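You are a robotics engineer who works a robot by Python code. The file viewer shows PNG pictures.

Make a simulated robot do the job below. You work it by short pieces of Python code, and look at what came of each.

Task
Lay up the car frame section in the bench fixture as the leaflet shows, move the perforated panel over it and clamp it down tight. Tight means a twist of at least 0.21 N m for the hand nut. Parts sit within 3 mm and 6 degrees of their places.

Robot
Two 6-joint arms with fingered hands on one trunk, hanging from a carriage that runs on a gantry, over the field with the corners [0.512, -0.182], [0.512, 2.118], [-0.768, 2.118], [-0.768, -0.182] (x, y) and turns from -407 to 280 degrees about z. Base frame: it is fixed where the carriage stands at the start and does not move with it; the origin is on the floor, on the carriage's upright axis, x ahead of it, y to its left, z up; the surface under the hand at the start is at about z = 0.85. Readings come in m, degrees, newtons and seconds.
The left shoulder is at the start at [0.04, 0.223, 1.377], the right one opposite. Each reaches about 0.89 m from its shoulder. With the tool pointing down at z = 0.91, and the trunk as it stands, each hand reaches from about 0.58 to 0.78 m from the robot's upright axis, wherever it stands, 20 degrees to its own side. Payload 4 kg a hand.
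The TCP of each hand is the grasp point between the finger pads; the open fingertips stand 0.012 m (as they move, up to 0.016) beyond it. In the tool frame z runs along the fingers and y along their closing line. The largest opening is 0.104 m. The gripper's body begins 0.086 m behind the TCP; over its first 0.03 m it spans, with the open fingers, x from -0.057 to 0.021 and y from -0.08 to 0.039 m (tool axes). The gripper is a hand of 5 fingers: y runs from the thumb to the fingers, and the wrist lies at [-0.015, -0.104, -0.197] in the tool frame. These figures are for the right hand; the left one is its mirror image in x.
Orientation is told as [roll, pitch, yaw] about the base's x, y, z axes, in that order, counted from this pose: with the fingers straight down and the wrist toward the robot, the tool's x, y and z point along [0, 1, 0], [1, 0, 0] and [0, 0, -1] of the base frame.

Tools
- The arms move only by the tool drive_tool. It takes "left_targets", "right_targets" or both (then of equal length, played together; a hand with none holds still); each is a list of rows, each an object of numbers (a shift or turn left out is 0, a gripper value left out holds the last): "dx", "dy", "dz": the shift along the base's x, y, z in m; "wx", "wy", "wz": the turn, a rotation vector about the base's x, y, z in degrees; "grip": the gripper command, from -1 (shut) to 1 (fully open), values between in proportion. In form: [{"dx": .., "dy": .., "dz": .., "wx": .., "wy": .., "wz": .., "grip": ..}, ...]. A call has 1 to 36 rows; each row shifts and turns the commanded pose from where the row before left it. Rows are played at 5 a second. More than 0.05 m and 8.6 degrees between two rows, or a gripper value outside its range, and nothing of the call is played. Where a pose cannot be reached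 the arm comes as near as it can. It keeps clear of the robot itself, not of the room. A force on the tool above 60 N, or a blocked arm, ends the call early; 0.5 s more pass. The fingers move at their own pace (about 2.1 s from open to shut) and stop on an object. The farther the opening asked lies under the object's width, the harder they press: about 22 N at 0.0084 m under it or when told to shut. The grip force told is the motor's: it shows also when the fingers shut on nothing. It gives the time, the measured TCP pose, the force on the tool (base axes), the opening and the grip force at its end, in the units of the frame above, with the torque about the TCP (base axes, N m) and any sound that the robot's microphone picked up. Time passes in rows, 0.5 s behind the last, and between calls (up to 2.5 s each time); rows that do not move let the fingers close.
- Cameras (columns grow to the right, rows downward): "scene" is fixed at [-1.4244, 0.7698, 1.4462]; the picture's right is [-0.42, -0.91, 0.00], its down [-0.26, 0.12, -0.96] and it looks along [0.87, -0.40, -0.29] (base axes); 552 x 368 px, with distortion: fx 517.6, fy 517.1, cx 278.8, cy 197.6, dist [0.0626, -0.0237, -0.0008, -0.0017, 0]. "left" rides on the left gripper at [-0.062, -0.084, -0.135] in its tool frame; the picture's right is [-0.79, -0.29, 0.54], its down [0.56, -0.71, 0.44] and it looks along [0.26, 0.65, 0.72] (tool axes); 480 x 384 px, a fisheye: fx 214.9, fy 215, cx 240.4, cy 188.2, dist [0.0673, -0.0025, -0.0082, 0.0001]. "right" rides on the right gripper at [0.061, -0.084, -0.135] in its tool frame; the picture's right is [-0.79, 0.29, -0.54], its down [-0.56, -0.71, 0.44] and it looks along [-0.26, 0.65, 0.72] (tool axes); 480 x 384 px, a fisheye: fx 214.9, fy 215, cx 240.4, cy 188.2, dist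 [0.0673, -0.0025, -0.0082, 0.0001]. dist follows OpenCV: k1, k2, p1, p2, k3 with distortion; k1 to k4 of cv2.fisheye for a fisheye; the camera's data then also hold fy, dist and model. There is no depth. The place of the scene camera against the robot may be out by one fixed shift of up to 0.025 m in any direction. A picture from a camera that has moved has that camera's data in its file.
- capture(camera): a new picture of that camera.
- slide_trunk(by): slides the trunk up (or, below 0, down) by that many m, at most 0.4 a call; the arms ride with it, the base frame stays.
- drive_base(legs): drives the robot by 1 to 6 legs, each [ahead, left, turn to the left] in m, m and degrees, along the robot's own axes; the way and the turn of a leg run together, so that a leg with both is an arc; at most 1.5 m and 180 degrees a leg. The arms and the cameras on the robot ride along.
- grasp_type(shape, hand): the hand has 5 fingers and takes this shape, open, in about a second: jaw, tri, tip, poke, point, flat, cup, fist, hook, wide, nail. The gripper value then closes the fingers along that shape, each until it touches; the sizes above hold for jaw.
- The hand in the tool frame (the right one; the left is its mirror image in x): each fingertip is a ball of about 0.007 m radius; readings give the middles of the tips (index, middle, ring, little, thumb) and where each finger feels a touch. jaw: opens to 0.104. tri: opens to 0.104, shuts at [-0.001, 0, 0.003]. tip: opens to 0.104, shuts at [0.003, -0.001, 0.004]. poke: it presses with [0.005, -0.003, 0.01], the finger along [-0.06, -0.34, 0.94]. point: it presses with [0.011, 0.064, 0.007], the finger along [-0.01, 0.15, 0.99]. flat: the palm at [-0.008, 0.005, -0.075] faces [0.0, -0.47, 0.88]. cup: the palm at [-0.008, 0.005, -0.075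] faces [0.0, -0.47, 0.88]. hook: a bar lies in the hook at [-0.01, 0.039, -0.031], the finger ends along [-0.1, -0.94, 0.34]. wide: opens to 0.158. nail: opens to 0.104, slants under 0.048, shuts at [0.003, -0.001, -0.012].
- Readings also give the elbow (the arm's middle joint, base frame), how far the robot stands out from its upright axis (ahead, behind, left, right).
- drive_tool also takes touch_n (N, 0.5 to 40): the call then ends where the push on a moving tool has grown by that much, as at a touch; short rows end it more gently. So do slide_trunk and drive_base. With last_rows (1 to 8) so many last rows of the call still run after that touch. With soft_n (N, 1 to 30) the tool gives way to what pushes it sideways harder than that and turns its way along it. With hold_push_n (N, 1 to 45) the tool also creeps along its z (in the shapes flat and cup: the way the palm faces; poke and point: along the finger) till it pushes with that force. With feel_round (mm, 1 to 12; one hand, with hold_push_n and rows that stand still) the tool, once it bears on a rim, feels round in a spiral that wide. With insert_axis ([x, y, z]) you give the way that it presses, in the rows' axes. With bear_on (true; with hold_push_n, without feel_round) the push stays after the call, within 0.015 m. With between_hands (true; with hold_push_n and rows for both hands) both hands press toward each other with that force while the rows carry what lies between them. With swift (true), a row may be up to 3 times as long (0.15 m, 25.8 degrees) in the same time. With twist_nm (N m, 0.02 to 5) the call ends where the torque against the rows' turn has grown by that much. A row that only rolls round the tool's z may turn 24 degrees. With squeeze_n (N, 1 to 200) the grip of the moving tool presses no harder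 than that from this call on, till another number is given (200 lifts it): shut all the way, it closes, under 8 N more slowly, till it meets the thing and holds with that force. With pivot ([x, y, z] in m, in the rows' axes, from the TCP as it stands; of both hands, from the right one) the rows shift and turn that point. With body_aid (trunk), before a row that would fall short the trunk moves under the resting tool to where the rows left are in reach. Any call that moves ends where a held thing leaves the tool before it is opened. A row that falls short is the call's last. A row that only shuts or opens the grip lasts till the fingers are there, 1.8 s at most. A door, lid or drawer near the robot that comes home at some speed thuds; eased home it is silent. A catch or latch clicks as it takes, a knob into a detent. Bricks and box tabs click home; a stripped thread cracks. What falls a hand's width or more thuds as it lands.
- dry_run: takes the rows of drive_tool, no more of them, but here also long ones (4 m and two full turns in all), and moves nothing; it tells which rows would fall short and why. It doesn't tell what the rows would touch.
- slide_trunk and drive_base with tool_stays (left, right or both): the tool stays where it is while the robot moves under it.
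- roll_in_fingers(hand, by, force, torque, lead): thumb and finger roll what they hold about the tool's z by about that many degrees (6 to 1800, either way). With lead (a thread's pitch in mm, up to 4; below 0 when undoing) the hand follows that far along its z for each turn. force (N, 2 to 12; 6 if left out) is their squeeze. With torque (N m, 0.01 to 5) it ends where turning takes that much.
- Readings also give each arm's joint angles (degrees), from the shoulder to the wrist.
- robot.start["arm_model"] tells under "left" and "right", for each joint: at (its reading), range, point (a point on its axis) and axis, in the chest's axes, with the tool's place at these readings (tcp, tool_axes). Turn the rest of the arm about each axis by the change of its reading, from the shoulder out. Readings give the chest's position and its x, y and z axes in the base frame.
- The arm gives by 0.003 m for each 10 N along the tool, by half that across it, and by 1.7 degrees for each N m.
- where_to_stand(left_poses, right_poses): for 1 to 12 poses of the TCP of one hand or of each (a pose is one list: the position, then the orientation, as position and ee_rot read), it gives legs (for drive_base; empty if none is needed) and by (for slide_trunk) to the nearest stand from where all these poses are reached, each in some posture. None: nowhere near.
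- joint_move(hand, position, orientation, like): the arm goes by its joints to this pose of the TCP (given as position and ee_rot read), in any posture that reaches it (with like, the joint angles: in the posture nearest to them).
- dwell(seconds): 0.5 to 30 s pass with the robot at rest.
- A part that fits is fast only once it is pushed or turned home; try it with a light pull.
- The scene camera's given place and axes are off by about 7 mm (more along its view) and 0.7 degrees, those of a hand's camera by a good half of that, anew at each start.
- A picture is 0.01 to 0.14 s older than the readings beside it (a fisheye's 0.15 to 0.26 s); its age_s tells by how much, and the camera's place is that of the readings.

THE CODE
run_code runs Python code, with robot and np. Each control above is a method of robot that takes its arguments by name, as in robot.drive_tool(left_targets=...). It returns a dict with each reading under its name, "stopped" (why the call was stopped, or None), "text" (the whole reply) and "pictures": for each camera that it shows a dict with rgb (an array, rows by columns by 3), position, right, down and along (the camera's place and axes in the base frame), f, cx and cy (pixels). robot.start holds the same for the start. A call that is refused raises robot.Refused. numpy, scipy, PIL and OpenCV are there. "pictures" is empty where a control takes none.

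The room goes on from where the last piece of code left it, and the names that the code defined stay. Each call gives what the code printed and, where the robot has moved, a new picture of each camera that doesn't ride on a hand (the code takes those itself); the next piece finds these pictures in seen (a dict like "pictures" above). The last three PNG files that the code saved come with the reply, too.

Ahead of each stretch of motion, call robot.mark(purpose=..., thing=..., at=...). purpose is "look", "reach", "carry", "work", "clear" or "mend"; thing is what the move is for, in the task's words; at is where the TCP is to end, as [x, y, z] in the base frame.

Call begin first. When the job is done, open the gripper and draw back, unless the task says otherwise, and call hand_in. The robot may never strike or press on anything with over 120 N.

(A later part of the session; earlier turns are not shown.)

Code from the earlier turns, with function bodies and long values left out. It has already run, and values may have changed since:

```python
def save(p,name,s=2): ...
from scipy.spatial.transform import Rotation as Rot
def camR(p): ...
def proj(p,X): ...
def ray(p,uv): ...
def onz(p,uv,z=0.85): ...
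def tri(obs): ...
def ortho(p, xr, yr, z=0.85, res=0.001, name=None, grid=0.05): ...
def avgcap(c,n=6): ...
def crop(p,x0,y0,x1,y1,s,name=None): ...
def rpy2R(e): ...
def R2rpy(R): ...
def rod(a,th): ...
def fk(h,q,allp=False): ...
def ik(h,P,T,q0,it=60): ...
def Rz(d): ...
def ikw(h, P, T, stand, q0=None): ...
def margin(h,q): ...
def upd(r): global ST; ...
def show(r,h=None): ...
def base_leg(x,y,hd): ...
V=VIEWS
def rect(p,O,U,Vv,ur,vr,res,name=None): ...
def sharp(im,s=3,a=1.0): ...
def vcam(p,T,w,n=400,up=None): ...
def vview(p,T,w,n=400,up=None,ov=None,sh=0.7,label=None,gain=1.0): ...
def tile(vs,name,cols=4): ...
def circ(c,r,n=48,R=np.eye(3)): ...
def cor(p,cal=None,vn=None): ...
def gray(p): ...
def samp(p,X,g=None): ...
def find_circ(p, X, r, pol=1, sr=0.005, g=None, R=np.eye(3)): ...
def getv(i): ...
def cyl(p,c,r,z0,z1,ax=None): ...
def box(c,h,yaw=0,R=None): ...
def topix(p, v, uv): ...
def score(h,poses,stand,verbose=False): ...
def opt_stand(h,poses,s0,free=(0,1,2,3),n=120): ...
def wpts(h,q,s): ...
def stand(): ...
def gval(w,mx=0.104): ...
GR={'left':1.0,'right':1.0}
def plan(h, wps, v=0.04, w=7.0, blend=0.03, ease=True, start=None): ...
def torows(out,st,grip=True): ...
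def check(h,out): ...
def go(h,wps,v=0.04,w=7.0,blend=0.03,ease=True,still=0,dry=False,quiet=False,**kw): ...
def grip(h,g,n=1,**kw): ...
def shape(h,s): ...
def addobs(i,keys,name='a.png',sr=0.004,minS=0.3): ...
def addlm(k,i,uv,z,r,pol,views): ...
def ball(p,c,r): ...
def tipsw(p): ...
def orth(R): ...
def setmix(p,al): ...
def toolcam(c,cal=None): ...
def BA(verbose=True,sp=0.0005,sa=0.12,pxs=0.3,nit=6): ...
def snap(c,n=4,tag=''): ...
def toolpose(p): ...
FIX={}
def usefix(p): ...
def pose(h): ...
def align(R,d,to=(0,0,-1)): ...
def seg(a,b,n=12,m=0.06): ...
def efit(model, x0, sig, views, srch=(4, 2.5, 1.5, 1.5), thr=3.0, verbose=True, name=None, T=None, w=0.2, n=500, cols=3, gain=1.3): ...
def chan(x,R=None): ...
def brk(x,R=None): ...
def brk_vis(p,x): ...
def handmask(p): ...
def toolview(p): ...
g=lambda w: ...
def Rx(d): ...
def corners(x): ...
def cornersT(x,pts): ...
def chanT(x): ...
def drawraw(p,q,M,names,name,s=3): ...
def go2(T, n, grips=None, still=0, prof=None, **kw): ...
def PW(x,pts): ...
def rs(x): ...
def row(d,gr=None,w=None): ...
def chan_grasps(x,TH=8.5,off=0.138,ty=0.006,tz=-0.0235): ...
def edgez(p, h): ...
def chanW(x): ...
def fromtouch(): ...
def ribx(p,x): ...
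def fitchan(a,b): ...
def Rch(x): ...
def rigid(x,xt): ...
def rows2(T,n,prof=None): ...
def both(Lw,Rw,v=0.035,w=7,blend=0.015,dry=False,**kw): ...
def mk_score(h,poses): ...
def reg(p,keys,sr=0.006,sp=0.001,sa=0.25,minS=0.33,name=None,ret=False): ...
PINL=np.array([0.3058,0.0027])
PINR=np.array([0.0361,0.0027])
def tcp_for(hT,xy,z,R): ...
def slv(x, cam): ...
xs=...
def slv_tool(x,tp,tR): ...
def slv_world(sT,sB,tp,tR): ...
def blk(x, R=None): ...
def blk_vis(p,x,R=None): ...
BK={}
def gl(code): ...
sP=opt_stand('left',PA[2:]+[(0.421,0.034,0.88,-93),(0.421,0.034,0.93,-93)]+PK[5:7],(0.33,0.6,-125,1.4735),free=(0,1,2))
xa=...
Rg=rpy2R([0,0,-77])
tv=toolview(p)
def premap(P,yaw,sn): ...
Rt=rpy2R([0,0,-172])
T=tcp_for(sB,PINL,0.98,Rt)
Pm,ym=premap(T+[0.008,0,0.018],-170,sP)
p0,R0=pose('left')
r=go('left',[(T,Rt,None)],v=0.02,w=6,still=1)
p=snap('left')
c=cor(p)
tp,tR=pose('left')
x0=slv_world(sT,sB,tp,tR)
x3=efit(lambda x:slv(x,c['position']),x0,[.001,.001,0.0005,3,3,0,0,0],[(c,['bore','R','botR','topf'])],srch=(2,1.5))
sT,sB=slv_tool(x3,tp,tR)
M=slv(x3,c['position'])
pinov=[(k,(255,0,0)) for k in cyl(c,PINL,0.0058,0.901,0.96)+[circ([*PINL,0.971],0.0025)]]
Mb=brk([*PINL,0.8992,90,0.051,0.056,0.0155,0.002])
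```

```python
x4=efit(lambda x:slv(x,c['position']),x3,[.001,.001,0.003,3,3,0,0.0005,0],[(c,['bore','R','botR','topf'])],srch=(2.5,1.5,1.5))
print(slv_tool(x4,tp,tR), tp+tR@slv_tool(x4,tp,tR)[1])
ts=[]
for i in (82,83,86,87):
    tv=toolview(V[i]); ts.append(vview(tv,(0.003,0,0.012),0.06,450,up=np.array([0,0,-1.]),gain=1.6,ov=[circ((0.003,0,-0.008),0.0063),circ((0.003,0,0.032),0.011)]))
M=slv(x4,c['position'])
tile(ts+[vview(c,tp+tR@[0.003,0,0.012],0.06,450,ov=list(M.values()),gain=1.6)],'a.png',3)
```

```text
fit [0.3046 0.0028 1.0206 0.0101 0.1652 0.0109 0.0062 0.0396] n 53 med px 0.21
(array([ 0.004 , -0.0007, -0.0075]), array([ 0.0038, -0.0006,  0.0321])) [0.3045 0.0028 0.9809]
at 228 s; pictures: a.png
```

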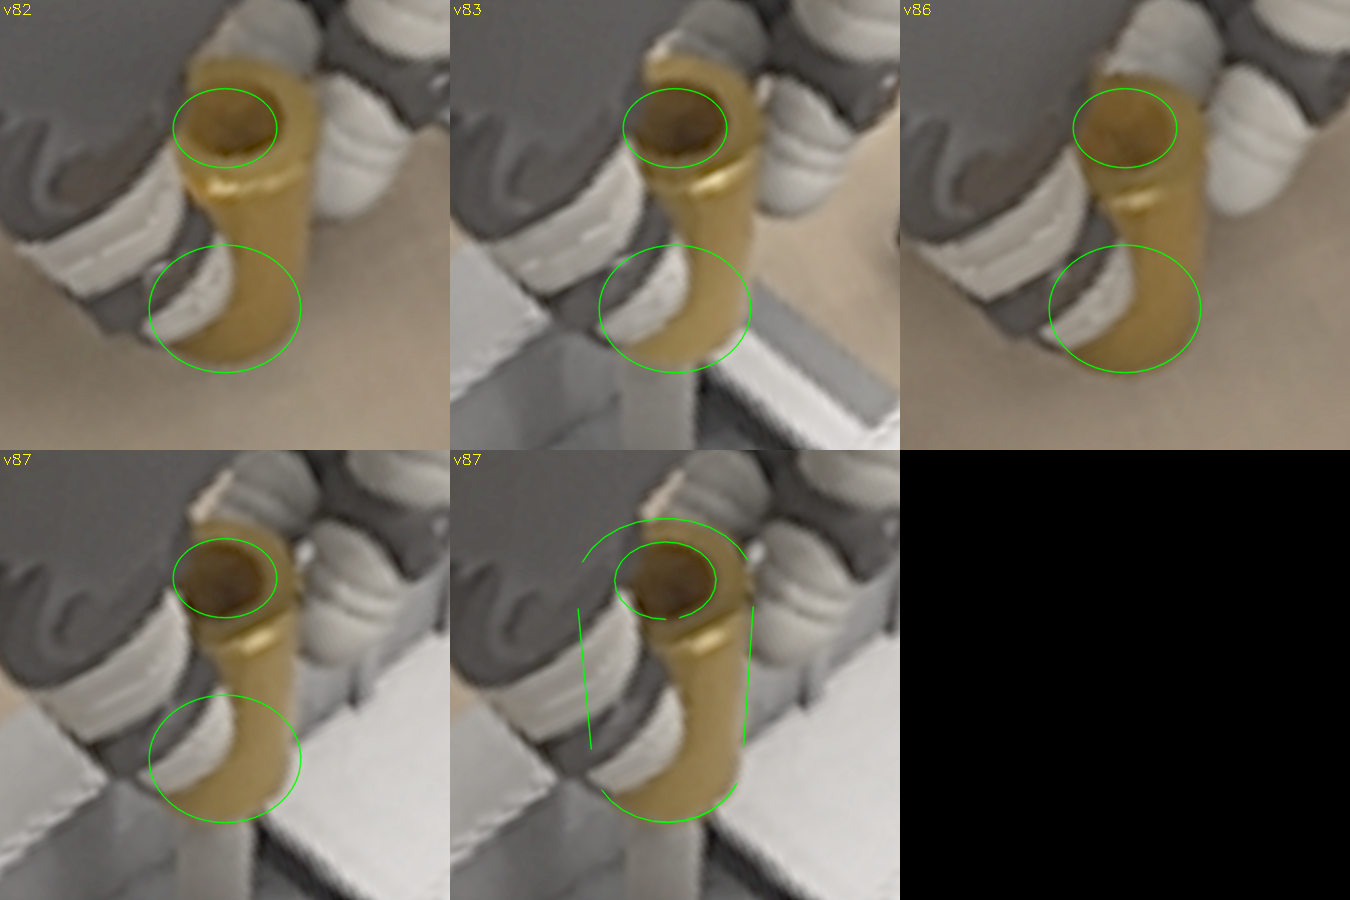

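```python
sT,sB=slv_tool(x4,tp,tR); Rt=tR
T1=tcp_for(sB,PINL+[-0.0002,0.0005],0.974,Rt); T2=tcp_for(sB,PINL+[-0.0002,0.0005],0.904,Rt); print(T1,T2)
r=go('left',[(T1,Rt,None),(T2,Rt,None)],v=0.005,w=6,blend=0.002,touch_n=5)
p=snap('left'); print(p['id']); save(p,'a.png')
```

```text
[0.3044 0.007  1.0061] [0.3044 0.007  0.9361]
check: rows 17 margin 42 err 0.0000 maxx 0.58 elbow z 1.18 wrist 65 [ 15.  23.   0.  76.  48. -65. -47.]
stopped: None; time_s: 231.4; robot x, y, heading: [0.4207, 0.6533, -136.0]; chest position: [0.4209, 0.6523, 1.4726]; left_position: [0.3056, 0.0054, 0.9371]; left_ee_rot: [-0.1, -0.1, -171.9]; left_force: [-2.2, 2.5, 0.6]; left_wrist_torque: [0.01, 0.0, 0.02]; left_finger_gap: 0.0126; left_grip_force: 11.7; left_joint angles: [15.5, 23.5, 0.0, 75.5, 48.9, -65.2, -47.1]
  + left_touch [[-0.0031, 0.006, 0.0034], [0.0097, 0.009, 0.0043], None, None, [0.0012, -0.0096, 0.0027]]
  + left joints allow a turn about the tool's z of [50.0, -170.0]
88
at 231 s; pictures: scene, a.png
```

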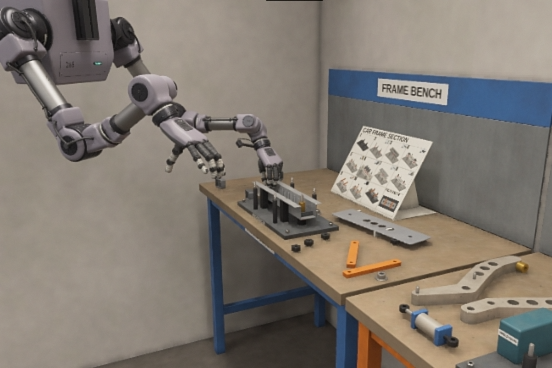

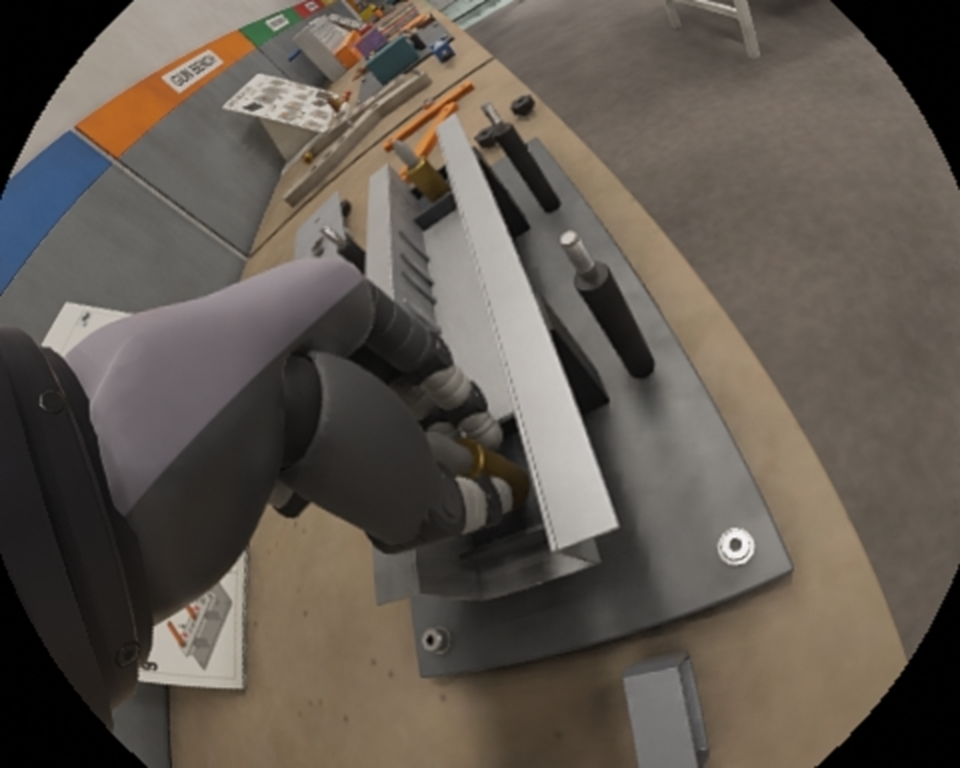

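```python
robot.mark(purpose="clear", thing="second sleeve", at=[0.305,0.005,1.0])
FIX.pop('left',None)
r=upd(robot.drive_tool(left_targets=[dict(grip=gval(0.036))])); GR['left']=gval(0.036); show(r,'left')
p0,R0=pose('left')
robot.mark(purpose="reach", thing="first bulkhead", at=[0.421,0.034,0.883])
W=[((p0[0],p0[1],1.0),None,None),((0.39,0.025,1.0),-125,gval(0.044)),((0.421,0.034,0.925),-93,gval(0.044))]
r=go('left',W,v=0.04,w=8,blend=0.015,still=1)
p=snap('left'); print(p['id']); save(p,'a.png')
reg(p,['scrNL','scrFL','stNL','sp5','sp1','sp2','sp3','sp4']); usefix(p); c=cor(p)
BK[1]=efit(blk,BK[1],[.002,.002,0,3,0,0,0,0],[(c,blk_vis(c,BK[1]))],srch=(2.5,1.5))
M=blk(BK[1]); tile([vview(c,np.array(BK[1][:3])+[0,0,0.02],0.08,700,gain=1.6),vview(c,np.array(BK[1][:3])+[0,0,0.02],0.08,700,ov=list(M.values()),gain=1.6)],'b.png',2)
```

```text
stopped: None; time_s: 233.1; robot x, y, heading: [0.4207, 0.6533, -136.0]; chest position: [0.4211, 0.652, 1.4726]; left_position: [0.3057, 0.0052, 0.937]; left_ee_rot: [0.0, 0.0, -171.8]; left_force: [-0.3, 0.1, 0.6]; left_wrist_torque: [-0.02, 0.01, 0.01]; left_finger_gap: 0.0359; left_grip_force: 0.2; left_joint angles: [15.4, 23.4, 0.0, 75.6, 48.7, -65.1, -47.0]
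  + left_mean force [-0.48, 0.74, 0.24]
  + right_mean force [0.34, -0.13, -0.03]
  + left joints allow a turn about the tool's z of [50.0, -170.0]
check: rows 13 margin 39 err 0.0000 maxx 0.66 elbow z 1.14 wrist 61 [ -6.  17.   0.  93. -11. -61.  52.]
stopped: None; time_s: 236.3; robot x, y, heading: [0.4207, 0.6533, -136.0]; chest position: [0.4211, 0.652, 1.4726]; left_position: [0.4235, 0.0348, 0.925]; left_ee_rot: [-0.1, 0.0, -93.6]; left_force: [-0.4, -0.6, -0.1]; left_wrist_torque: [-0.02, -0.04, -0.02]; left_finger_gap: 0.0428; left_grip_force: 0.1; left_joint angles: [-6.8, 17.4, 0.0, 92.8, -11.0, -60.1, 51.9]
  + left joints allow a turn about the tool's z of [200.0, -140.0]
89
reg 89 [-0.92  0.5   0.32 -0.01  0.03 -0.02] {'scrNL': 0.1, 'scrFL': 0.1, 'sp5': 0.2, 'sp1': 0.1, 'sp2': 0.1, 'sp3': 0.1, 'sp4': 0.2}
true pose [0.4216 0.0351 0.925 ] [ -0.1079   0.0234 -93.5797] read [0.4235, 0.0348, 0.925] [-0.1, 0.0, -93.6]
fit [ 0.4215  0.033   0.8503 -4.6402  0.053   0.0217  0.0392  0.0034] n 38 med px 0.25
at 236 s; pictures: scene, a.png, b.png
```

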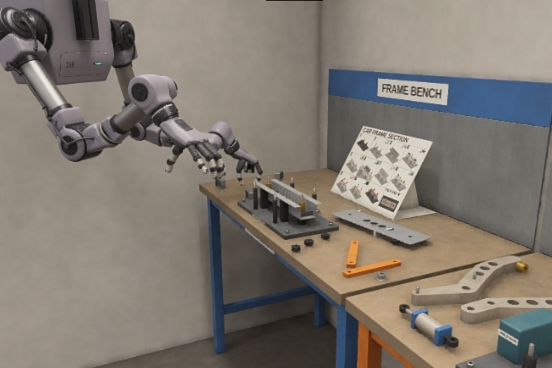

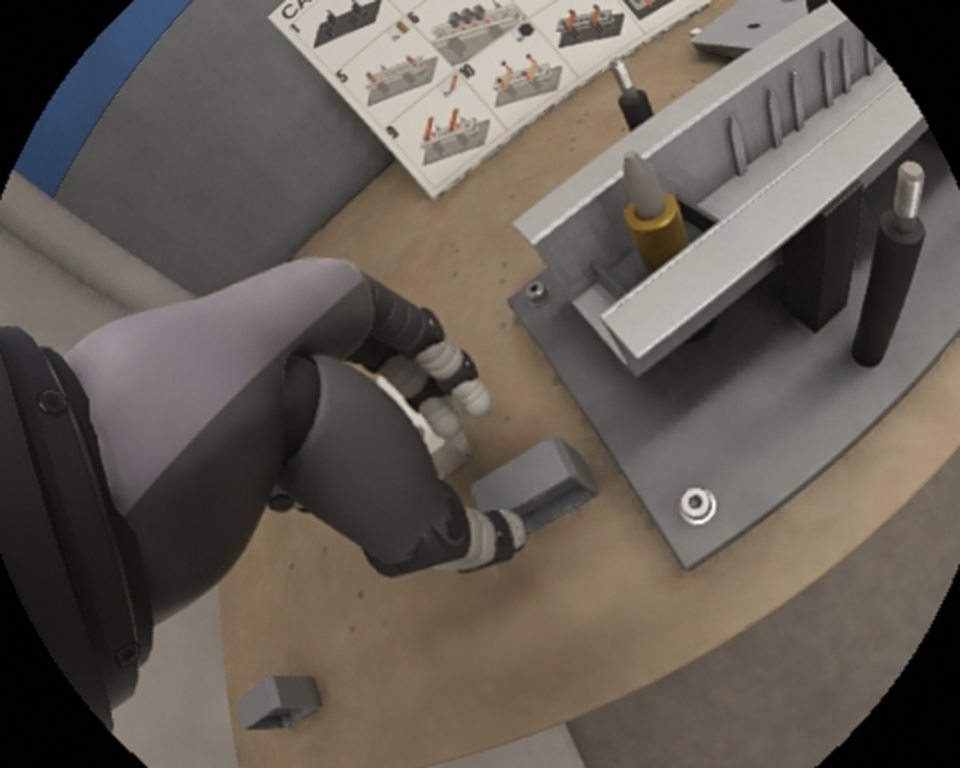

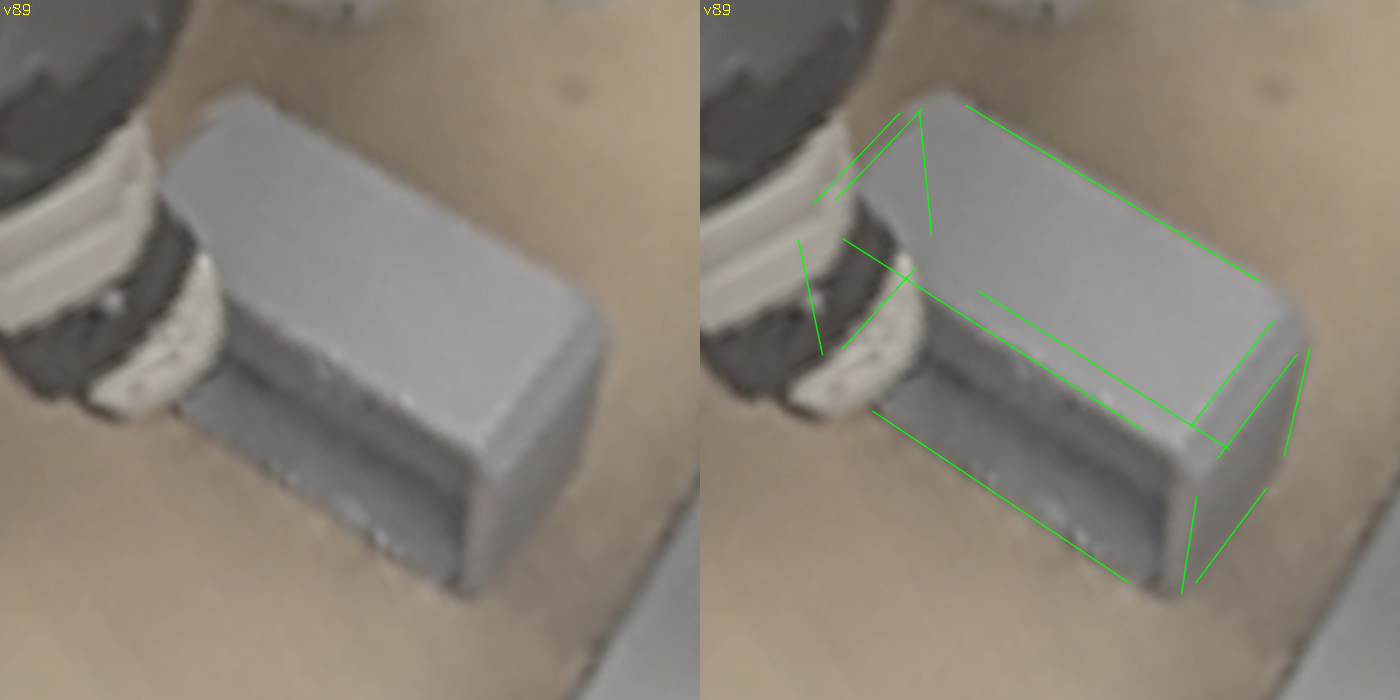

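```python
Rg=rpy2R([0,0,-94]); T=tcp_for([0.001,-0.001,0],BK[1][:2],0.883,Rg); print(T)
r=go('left',[(T,Rg,None)],v=0.025)
r=grip('left',-1,n=4,squeeze_n=10)
p=snap('left'); print(p['id']); save(p,'a.png')
reg(p,['scrNL','scrFL','stNL','sp5','sp1','sp2','sp3','sp4']); usefix(p); c=cor(p)
M=blk(BK[1]); tile([vview(c,np.array(BK[1][:3])+[0,0,0.02],0.08,700,gain=1.6),vview(c,np.array(BK[1][:3])+[0,0,0.02],0.08,700,ov=list(M.values()),gain=1.6)],'b.png',2)
```

```text
[0.4204 0.032  0.883 ]
check: rows 3 margin 38 err 0.0000 maxx 0.62 elbow z 1.14 wrist 53 [ -5.  15.   0.  83. -14. -53.  53.]
stopped: None; time_s: 237.3; robot x, y, heading: [0.4207, 0.6533, -136.0]; chest position: [0.4211, 0.652, 1.4726]; left_position: [0.4226, 0.0303, 0.8832]; left_ee_rot: [-0.1, 0.0, -93.6]; left_force: [-1.1, 0.4, -1.0]; left_wrist_torque: [-0.01, 0.03, 0.01]; left_finger_gap: 0.0428; left_grip_force: 0.0; left_joint angles: [-4.7, 15.5, 0.0, 82.7, -13.6, -52.3, 53.2]
  + left joints allow a turn about the tool's z of [140.0, -120.0]
stopped: None; time_s: 239.4; robot x, y, heading: [0.4207, 0.6533, -136.0]; chest position: [0.4211, 0.652, 1.4726]; left_position: [0.4227, 0.0304, 0.8831]; left_ee_rot: [-0.1, 0.0, -93.6]; left_force: [-0.1, 0.6, 0.3]; left_wrist_torque: [-0.01, 0.0, 0.0]; left_finger_gap: 0.0181; left_grip_force: 10.1; left_joint angles: [-4.7, 15.5, 0.0, 82.7, -13.6, -52.2, 53.3]
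  + left_mean force [-0.1, 0.17, -0.13]
  + left_touch [[-0.0072, 0.0091, 0.0028], [0.0095, 0.0085, 0.0022], None, None, [-0.0006, -0.0129, 0.0032]]
  + right_mean force [0.12, 0.03, 0.03]
  + left joints allow a turn about the tool's z of [140.0, -120.0]
tips [[-0.0063, 0.0144, 0.0035], [0.0096, 0.0134, 0.0036], [0.0251, -0.0062, -0.0599], [0.042, -0.0097, -0.0656], [-0.0002, -0.0192, 0.0028]]
90
reg 90 [-0.49  0.06  0.08 -0.09  0.01 -0.04] {'scrNL': 0.1, 'scrFL': 0.0, 'sp1': 0.1, 'sp2': 0.0, 'sp3': 0.1, 'sp4': 0.0}
true pose [0.4217 0.0305 0.8824] [ -0.0239  -0.0657 -93.6192] read [0.4227, 0.0304, 0.8831] [-0.1, 0.0, -93.6]
at 239 s; pictures: scene, a.png, b.png
```

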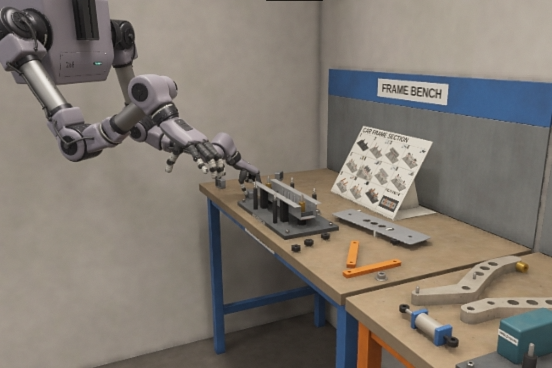

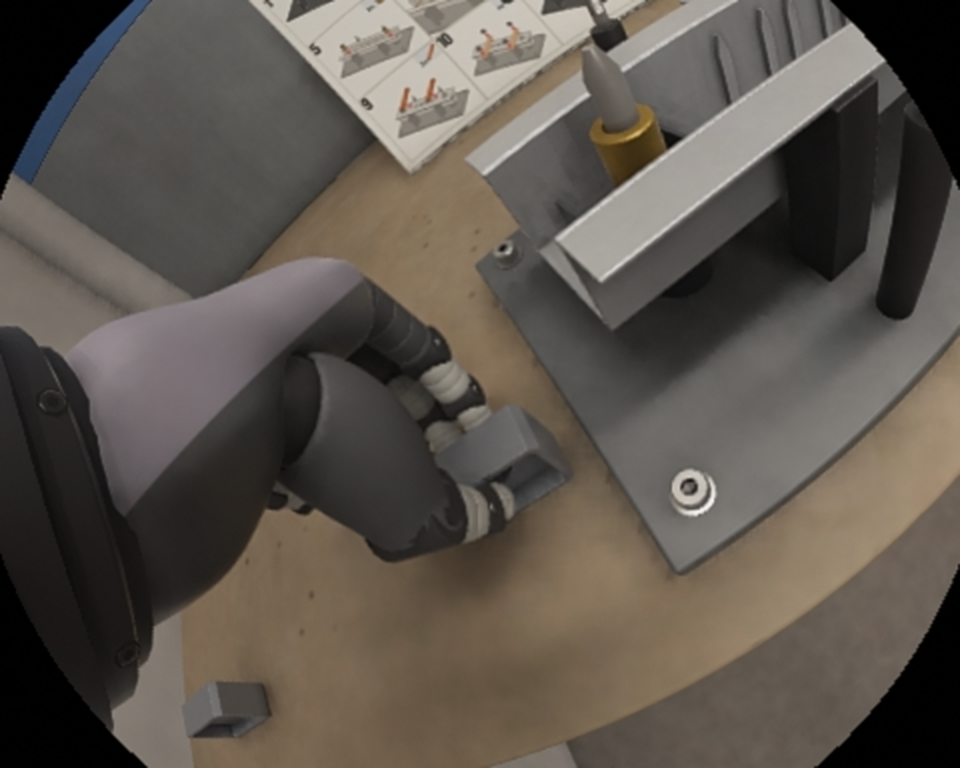

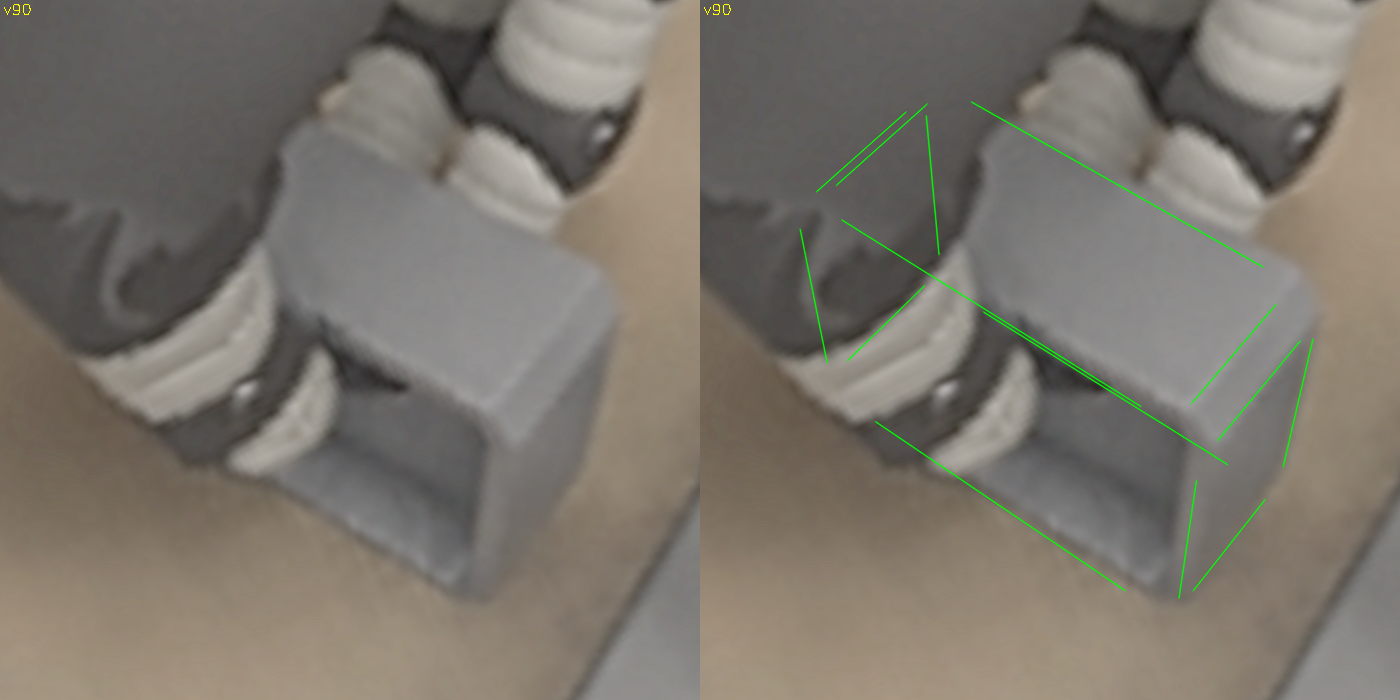

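```python
DIM=[0.053,0.0217,0.0392,0.0034]
def blk6(x):
    # centre xyz (mid height), yaw, roll(about long axis), pitch(about thickness axis)
    R=Rz(x[3])@Rot.from_euler('xy',[x[4],x[5]],degrees=True).as_matrix(); c0=np.array(x[:3])-R[:,2]*DIM[2]/2
    return blk([*c0,0]+DIM,R)
def R6(x): return Rz(x[3])@Rot.from_euler('xy',[x[4],x[5]],degrees=True).as_matrix()
def to6(cen,R):
    e=Rot.from_matrix(R).as_euler('xyz',degrees=True); return [*cen,e[2],e[0],e[1]]
tp,tR=pose('left')
xb=efit(blk6,[0.4215,0.033,0.8699,-4,0,0],[.002,.002,0,2,0,0],[(c,['topm','botp','vmm','tem','vmp','topp'])],srch=(2,1.5),name='b.png',w=0.08,n=600)
bC,bR=tR.T@(xb[:3]-tp),tR.T@R6(xb); print(bC,bR)
SLOT={1:0.2213,2:0.1713,3:0.1213}; YC=0.0027
Rt=Rz(-90)@bR.T; print(R2rpy(Rt))
T=tcp_for(bC,(SLOT[1],YC),0.949+DIM[2]/2,Rt); print(T)
robot.mark(purpose="carry", thing="first bulkhead", at=[float(T[0]),float(T[1]),0.932])
W=[((tp[0]+0.003,tp[1],0.96),None,None),((0.39,0.02,1.025),-115,None),((0.25,0.004,1.025),-172,None),(T+[0,0,0.012],Rt,None),(T,Rt,None)]
r=go('left',W,v=0.04,w=8,blend=0.02,still=1)
p=snap('left'); print(p['id']); save(p,'a.png')
reg(p,['scrFL','scrNL','scrNR','stNL','stNR','sp3','sp4','sp6','sp8','sp9','colA','nut3','nut2']); usefix(p)
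```

```text
fit [ 0.4216  0.0321  0.8699 -7.2231  0.      0.    ] n 43 med px 0.34
[-0.0002 -0.0016  0.0125] [[ 0.998   0.0629 -0.0004]
 [ 0.0629 -0.998   0.0011]
 [-0.0003 -0.0012 -1.    ]]
[  -0.0239   -0.0657 -176.396 ]
[0.2197 0.0024 0.9811]
check: rows 15 margin 37 err 0.0000 maxx 0.65 elbow z 1.14 wrist 56 [ 27.  15.   0.  70.  41. -72. -48.]
stopped: None; time_s: 243.0; robot x, y, heading: [0.4207, 0.6533, -136.0]; chest position: [0.4211, 0.652, 1.4726]; left_position: [0.2177, 0.0057, 0.9801]; left_ee_rot: [0.0, -0.1, -176.3]; left_force: [-0.2, 0.4, -1.5]; left_wrist_torque: [0.01, 0.01, 0.0]; left_finger_gap: 0.0168; left_grip_force: 10.1; left_joint angles: [27.0, 15.1, 0.0, 70.4, 40.5, -72.1, -47.8]
  + left_touch [[-0.0074, 0.009, 0.0039], [0.0097, 0.0081, 0.0037], None, None, [0.0007, -0.0129, 0.0033]]
  + left joints allow a turn about the tool's z of [40.0, -150.0]
91
reg 91 [-0.15 -0.05 -0.28  0.   -0.03 -0.02] {'scrNL': 0.3, 'stNL': 0.1, 'stNR': 0.2, 'sp6': 0.3, 'nut3': 0.1, 'nut2': 0.1}
true pose [0.218  0.0062 0.9793] [  -0.0447   -0.0476 -176.3334] read [0.2177, 0.0057, 0.9801] [0.0, -0.1, -176.3]
at 243 s; pictures: scene, b.png, a.png
```

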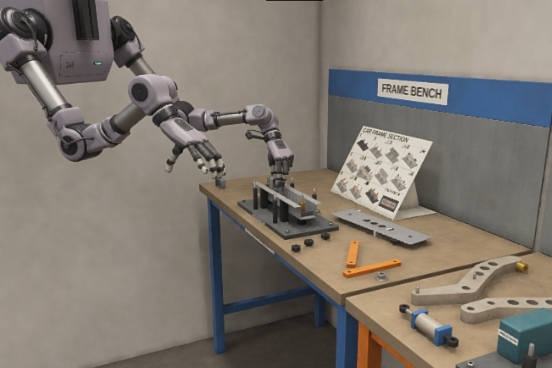

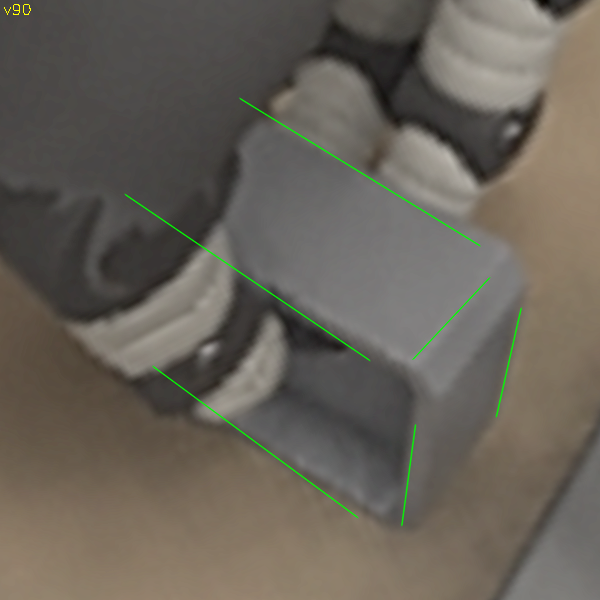

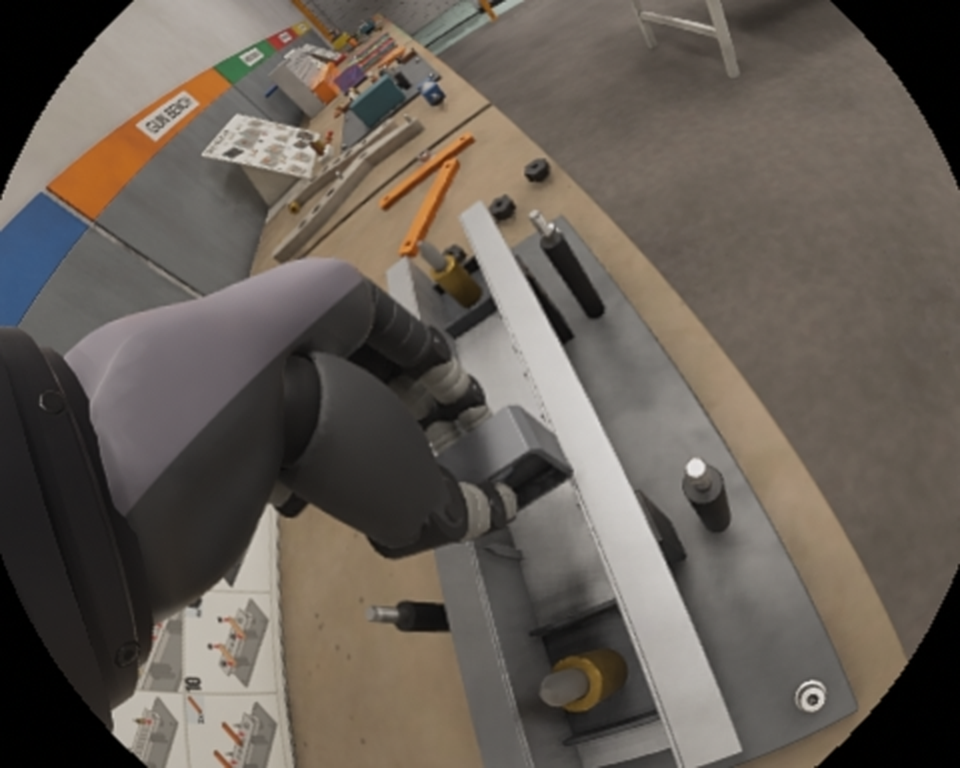

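```python
c=cor(p); tp,tR=pose('left')
def blk6v(x):
    M=blk6(x); R=R6(x); c0=np.array(x[:3])-R[:,2]*DIM[2]/2; L,T_,H,ch=DIM; P=lambda a,b,h:c0+R@np.array([a,b,h])
    M['topm_']=seg(P(-L/2+ch,-T_/2,H),P(0.015,-T_/2,H),12,0.04); M['topp_']=seg(P(-L/2+ch,T_/2,H),P(-0.004,T_/2,H),7,0.08); M['botp_']=seg(P(-L/2+ch,T_/2,0),P(0.002,T_/2,0),8,0.08)
    return M
x0=to6(tp+tR@np.array([-0.0002,-0.0016,0.0125]),tR@np.diag([1,-1,-1.])); print(np.round(x0,4))
EB=['topm_','topp_','botp_','tem','cem','vmm','vmp','bem']
xb=efit(blk6v,x0,[.002,.002,0.0005,2,1.5,1.5],[(c,EB)],srch=(2,1.5,1.2))
M=blk6v(xb)
xc=efit(chanW,[0.1713,0.0027,0.8975,0,0,0],[.0002,.002,.0005,0.3,0.3,0.1],[(c,['outN','inN','endNL','endNR'])],srch=(2,1.5))
Mc=chanW(xc)
tile([vview(c,xb[:3],0.09,700,gain=1.6),vview(c,xb[:3],0.09,700,ov=[M[k] for k in EB]+[(Mc[k],(255,0,0)) for k in Mc],gain=1.6)],'b.png',2)
```

```text
[  0.2196   0.0065   0.9668 -86.3334  -0.0476   0.0447]
fit [  0.2196   0.0069   0.9666 -84.2461  -0.4253  -0.0747] n 60 med px 0.10
fit [ 0.1711  0.0021  0.8982  0.0773 -0.0652 -0.0169] n 64 med px 0.11
at 243 s; pictures: b.png
```

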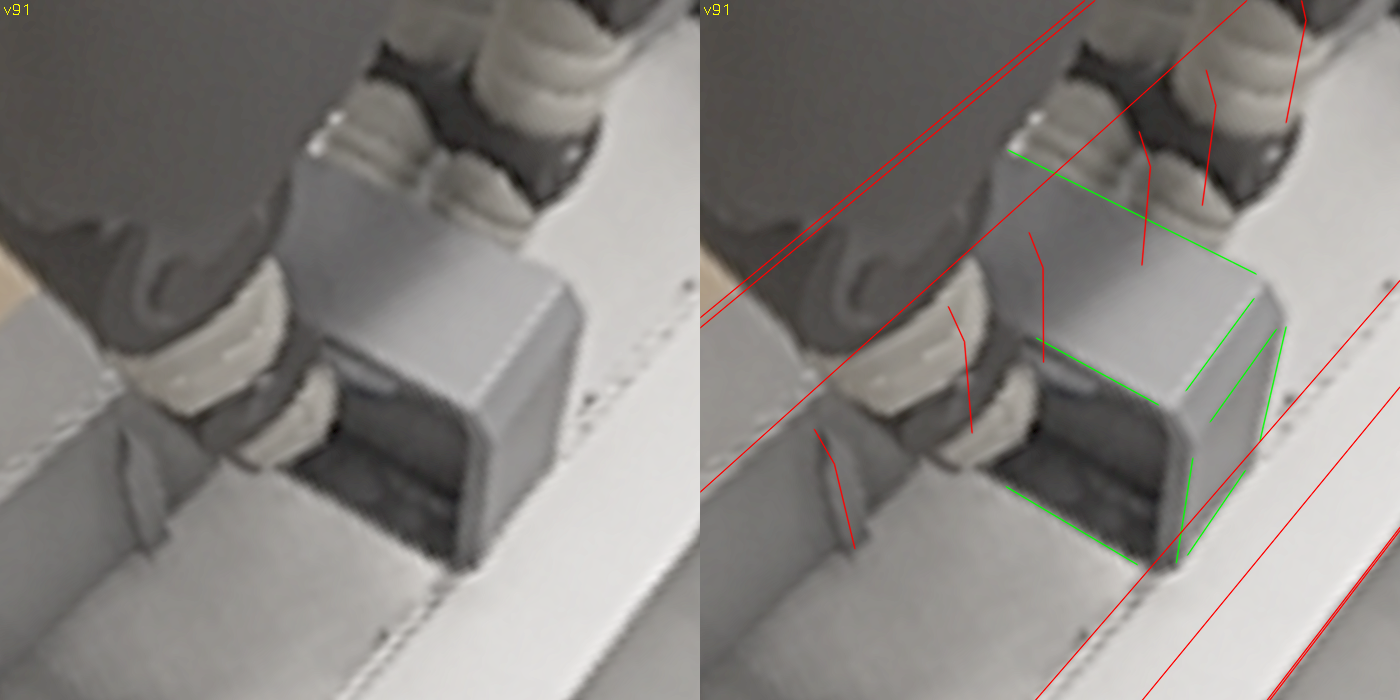

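```python
bC,bR=tR.T@(xb[:3]-tp),tR.T@R6(xb); print(bC)
Rt=Rz(-90)@bR.T; print(R2rpy(Rt)); YC=0.0025
T0=tcp_for(bC,(0.2212,YC),0.947+DIM[2]/2,Rt); T1=tcp_for(bC,(0.2212,YC),0.8995+DIM[2]/2,Rt); print(T0,T1)
r=go('left',[(T0,Rt,None),(T1,Rt,None)],v=0.005,w=3,blend=0.001,touch_n=7)
p=snap('left'); print(p['id']); save(p,'a.png')
```

```text
[-0.0006 -0.0016  0.0127]
[ -0.1348   0.3747 177.9128]
[0.2194 0.0019 0.9793] [0.2194 0.0019 0.9318]
check: rows 13 margin 37 err 0.0000 maxx 0.55 elbow z 1.19 wrist 68 [ 32.  14.   0.  54.  44. -68. -62.]
stopped: stopped in row 7 (left hand): the force on the tool changed by as much as was asked; the commanded pose now lies on the row's line, as far along as the tool got; time_s: 244.8; robot x, y, heading: [0.4206, 0.6533, -136.0]; chest position: [0.421, 0.6522, 1.4726]; left_position: [0.221, -0.0007, 0.9714]; left_ee_rot: [-0.2, 0.3, 177.9]; left_force: [-0.2, 1.3, -0.2]; left_wrist_torque: [0.02, -0.01, 0.02]; left_finger_gap: 0.0182; left_grip_force: 10.3; left_joint angles: [30.4, 15.7, 0.0, 63.7, 43.5, -73.3, -56.2]
  + left_touch [[-0.0065, 0.0092, 0.004], [0.01, 0.0085, 0.003], None, None, [0.0003, -0.0125, 0.0036]]
  + left joints allow a turn about the tool's z of [30.0, -150.0]
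  + stopped in row 7 (left hand) the force on the tool changed by as much as was asked; the commanded pose now lies on the row's line, as far along as the tool got
92
at 245 s; pictures: scene, a.png
```

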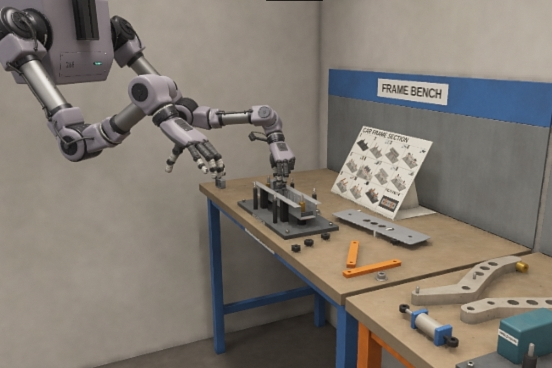

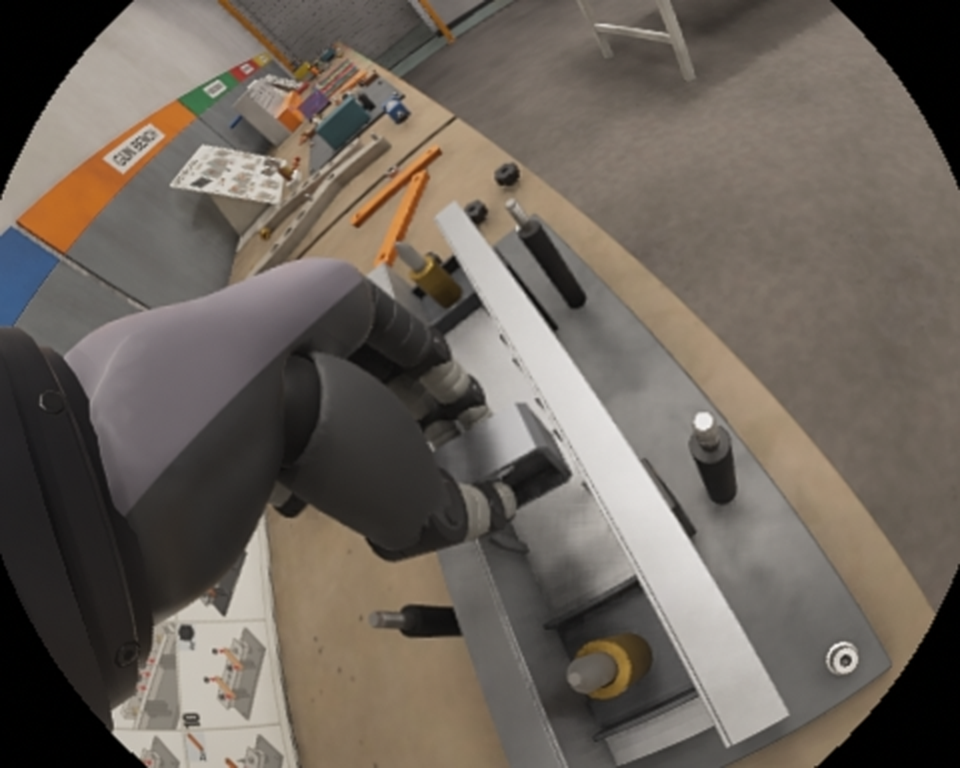

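```python
reg(p,['scrFL','scrNL','scrNR','stNL','stNR','sp3','sp4','sp6','sp8','sp9','colA','nut3','nut2']); usefix(p)
c=cor(p); tp,tR=pose('left')
x0=to6(tp+tR@bC,tR@bR); print(np.round(x0,4))
M=blk6v(x0)
tile([vview(c,x0[:3],0.09,700,gain=1.6),vview(c,x0[:3],0.09,700,ov=[M[k] for k in EB]+[(Mc[k],(255,0,0)) for k in Mc],gain=1.6)],'b.png',2)
```

```text
reg 92 [-0.1   0.21  0.08 -0.06 -0.01 -0.01] {'scrNL': 0.3, 'stNL': 0.1, 'stNR': 0.2, 'sp6': 0.2, 'sp8': 0.2, 'nut3': 0.2, 'nut2': 0.2}
true pose [ 0.2196 -0.0001  0.9705] [ -0.0752   0.3833 177.9329] read [0.221, -0.0007, 0.9714] [-0.2, 0.3, 177.9]
[  0.2213   0.0004   0.9579 -89.9803   0.0065  -0.0599]
at 245 s; pictures: b.png
```

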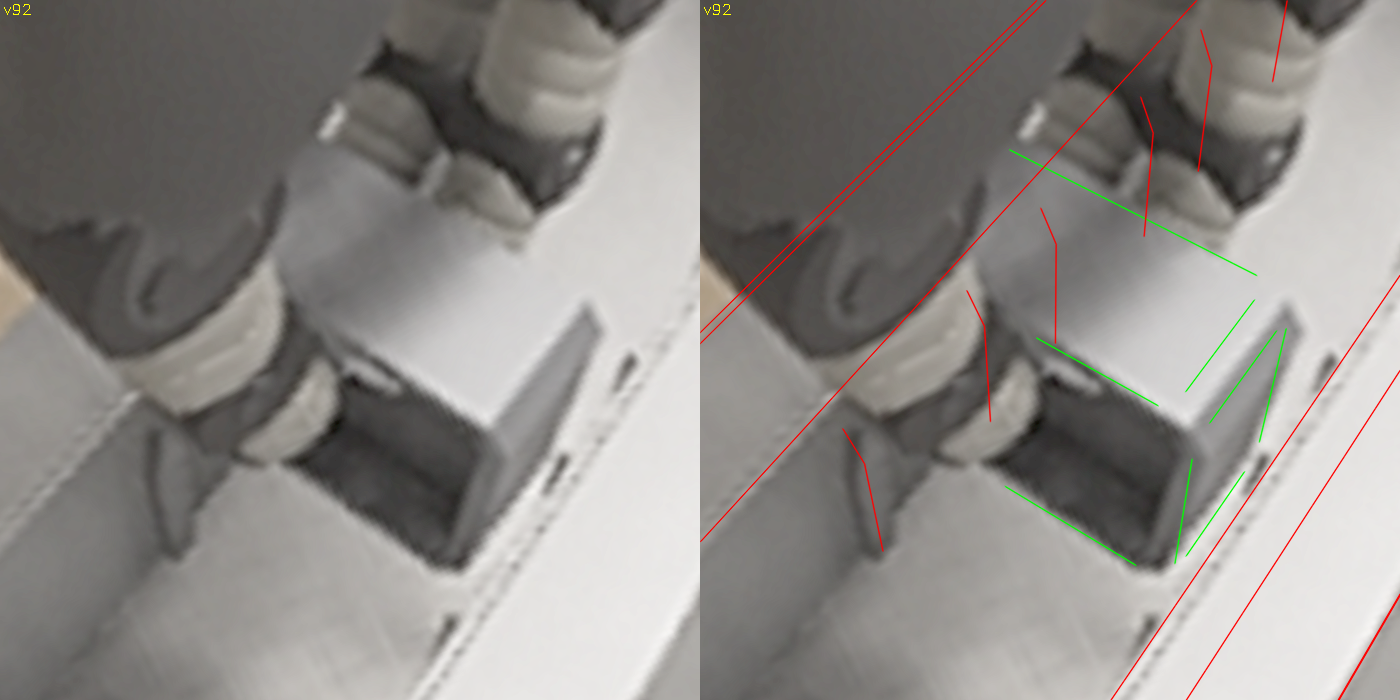

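```python
x1=list(x0); x1[5]=-9; x1[1]-=0.001; x1[2]+=0.0005
xb=efit(blk6v,x1,[.001,.002,0.002,1,1.5,5],[(c,['topm_','topp_','botp_','tem','vmm','vmp','bem'])],srch=(2.5,1.5,1.2))
M=blk6v(xb)
tile([vview(c,x0[:3],0.09,800,ov=[M[k] for k in EB]+[(Mc[k],(255,0,0)) for k in Mc],gain=1.6)],'b.png',1)
Rb=R6(xb)
for a in(-1,1):
    print([ (np.array(xb[:3])+Rb@np.array([a*DIM[0]/2,0,h*DIM[2]/2])).round(4) for h in(-1,1)])
```

```text
fit [  0.2211   0.0011   0.9595 -91.0616   0.0375  -6.1772] n 50 med px 0.10
[array([0.2216, 0.0254, 0.9372]), array([0.2216, 0.0296, 0.9761])]
[array([ 0.2206, -0.0273,  0.9429]), array([ 0.2207, -0.0231,  0.9818])]
at 245 s; pictures: b.png
```

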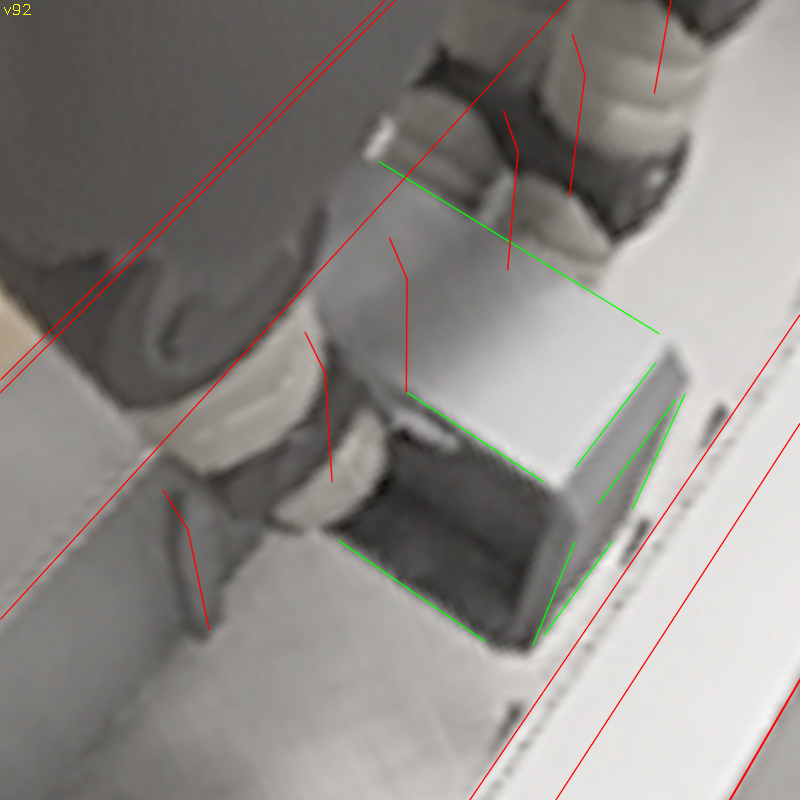

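```python
robot.mark(purpose="mend", thing="first bulkhead", at=[0.2196,0.003,0.969])
bC,bR=tR.T@(xb[:3]-tp),tR.T@R6(xb)
r=upd(robot.drive_tool(left_targets=[dict(dy=0.0018),dict(dy=0.0018),dict(dx=0)])); show(r,'left')
def lookb(tag=None,keys=('scrFL','scrNL','scrNR','stNL','stNR','sp3','sp4','sp6','sp8','sp9','colA','nut3','nut2','nut1'),edges=('topm_','topp_','botp_','tem','vmm','vmp','bem'),sig=(.001,.0015,0.001,1.5,1.5,3)):
    global p,c,tp,tR,xb,bC,bR
    p=snap('left'); print(p['id']); reg(p,keys); usefix(p); c=cor(p); tp,tR=pose('left')
    x0=to6(tp+tR@bC,tR@bR); print('pred',np.round(x0,4))
    xb=efit(blk6v,x0,sig,[(c,edges)],srch=(2,1.5,1.2)); M=blk6v(xb); Rb=R6(xb)
    bC,bR=tR.T@(xb[:3]-tp),tR.T@Rb
    for a in(-1,1): print([ (np.array(xb[:3])+Rb@np.array([a*DIM[0]/2,0,h*DIM[2]/2])).round(4) for h in(-1,1)])
    tile([vview(c,xb[:3],0.09,650,gain=1.6),vview(c,xb[:3],0.09,650,ov=[M[k] for k in edges]+[(Mc[k],(255,0,0)) for k in Mc],gain=1.6)],'b.png',2)
lookb()
```

```text
stopped: None; time_s: 245.6; robot x, y, heading: [0.4207, 0.6533, -136.0]; chest position: [0.4211, 0.6521, 1.4726]; left_position: [0.221, 0.0025, 0.9706]; left_ee_rot: [-0.2, 0.4, 177.9]; left_force: [0.3, -0.6, -1.5]; left_wrist_torque: [-0.02, -0.02, 0.01]; left_finger_gap: 0.0182; left_grip_force: 10.0; left_joint angles: [29.7, 15.5, 0.0, 64.7, 43.3, -73.4, -55.8]
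  + left_touch [[-0.0072, 0.0096, 0.0038], [0.0101, 0.0092, 0.0029], None, None, [-0.0004, -0.0128, 0.0027]]
  + left joints allow a turn about the tool's z of [30.0, -150.0]
93
reg 93 [ 0.09 -0.91 -0.11 -0.1   0.03 -0.01] {'scrNL': 0.2, 'stNL': 0.1, 'stNR': 0.3, 'sp6': 0.3, 'sp8': 0.3, 'nut3': 0.2, 'nut2': 0.0}
true pose [0.2204 0.0014 0.9703] [  0.0015   0.4163 177.948 ] read [0.221, 0.0025, 0.9706] [-0.2, 0.4, 177.9]
pred [  0.222    0.0027   0.9593 -91.0505   0.0693  -6.2544]
fit [  0.2224   0.0021   0.9596 -92.3714   0.4008  -7.7194] n 53 med px 0.09
[array([0.2235, 0.0257, 0.9366]), array([0.2234, 0.031 , 0.9754])]
[array([ 0.2213, -0.0268,  0.9437]), array([ 0.2212, -0.0215,  0.9825])]
at 246 s; pictures: scene, b.png
```

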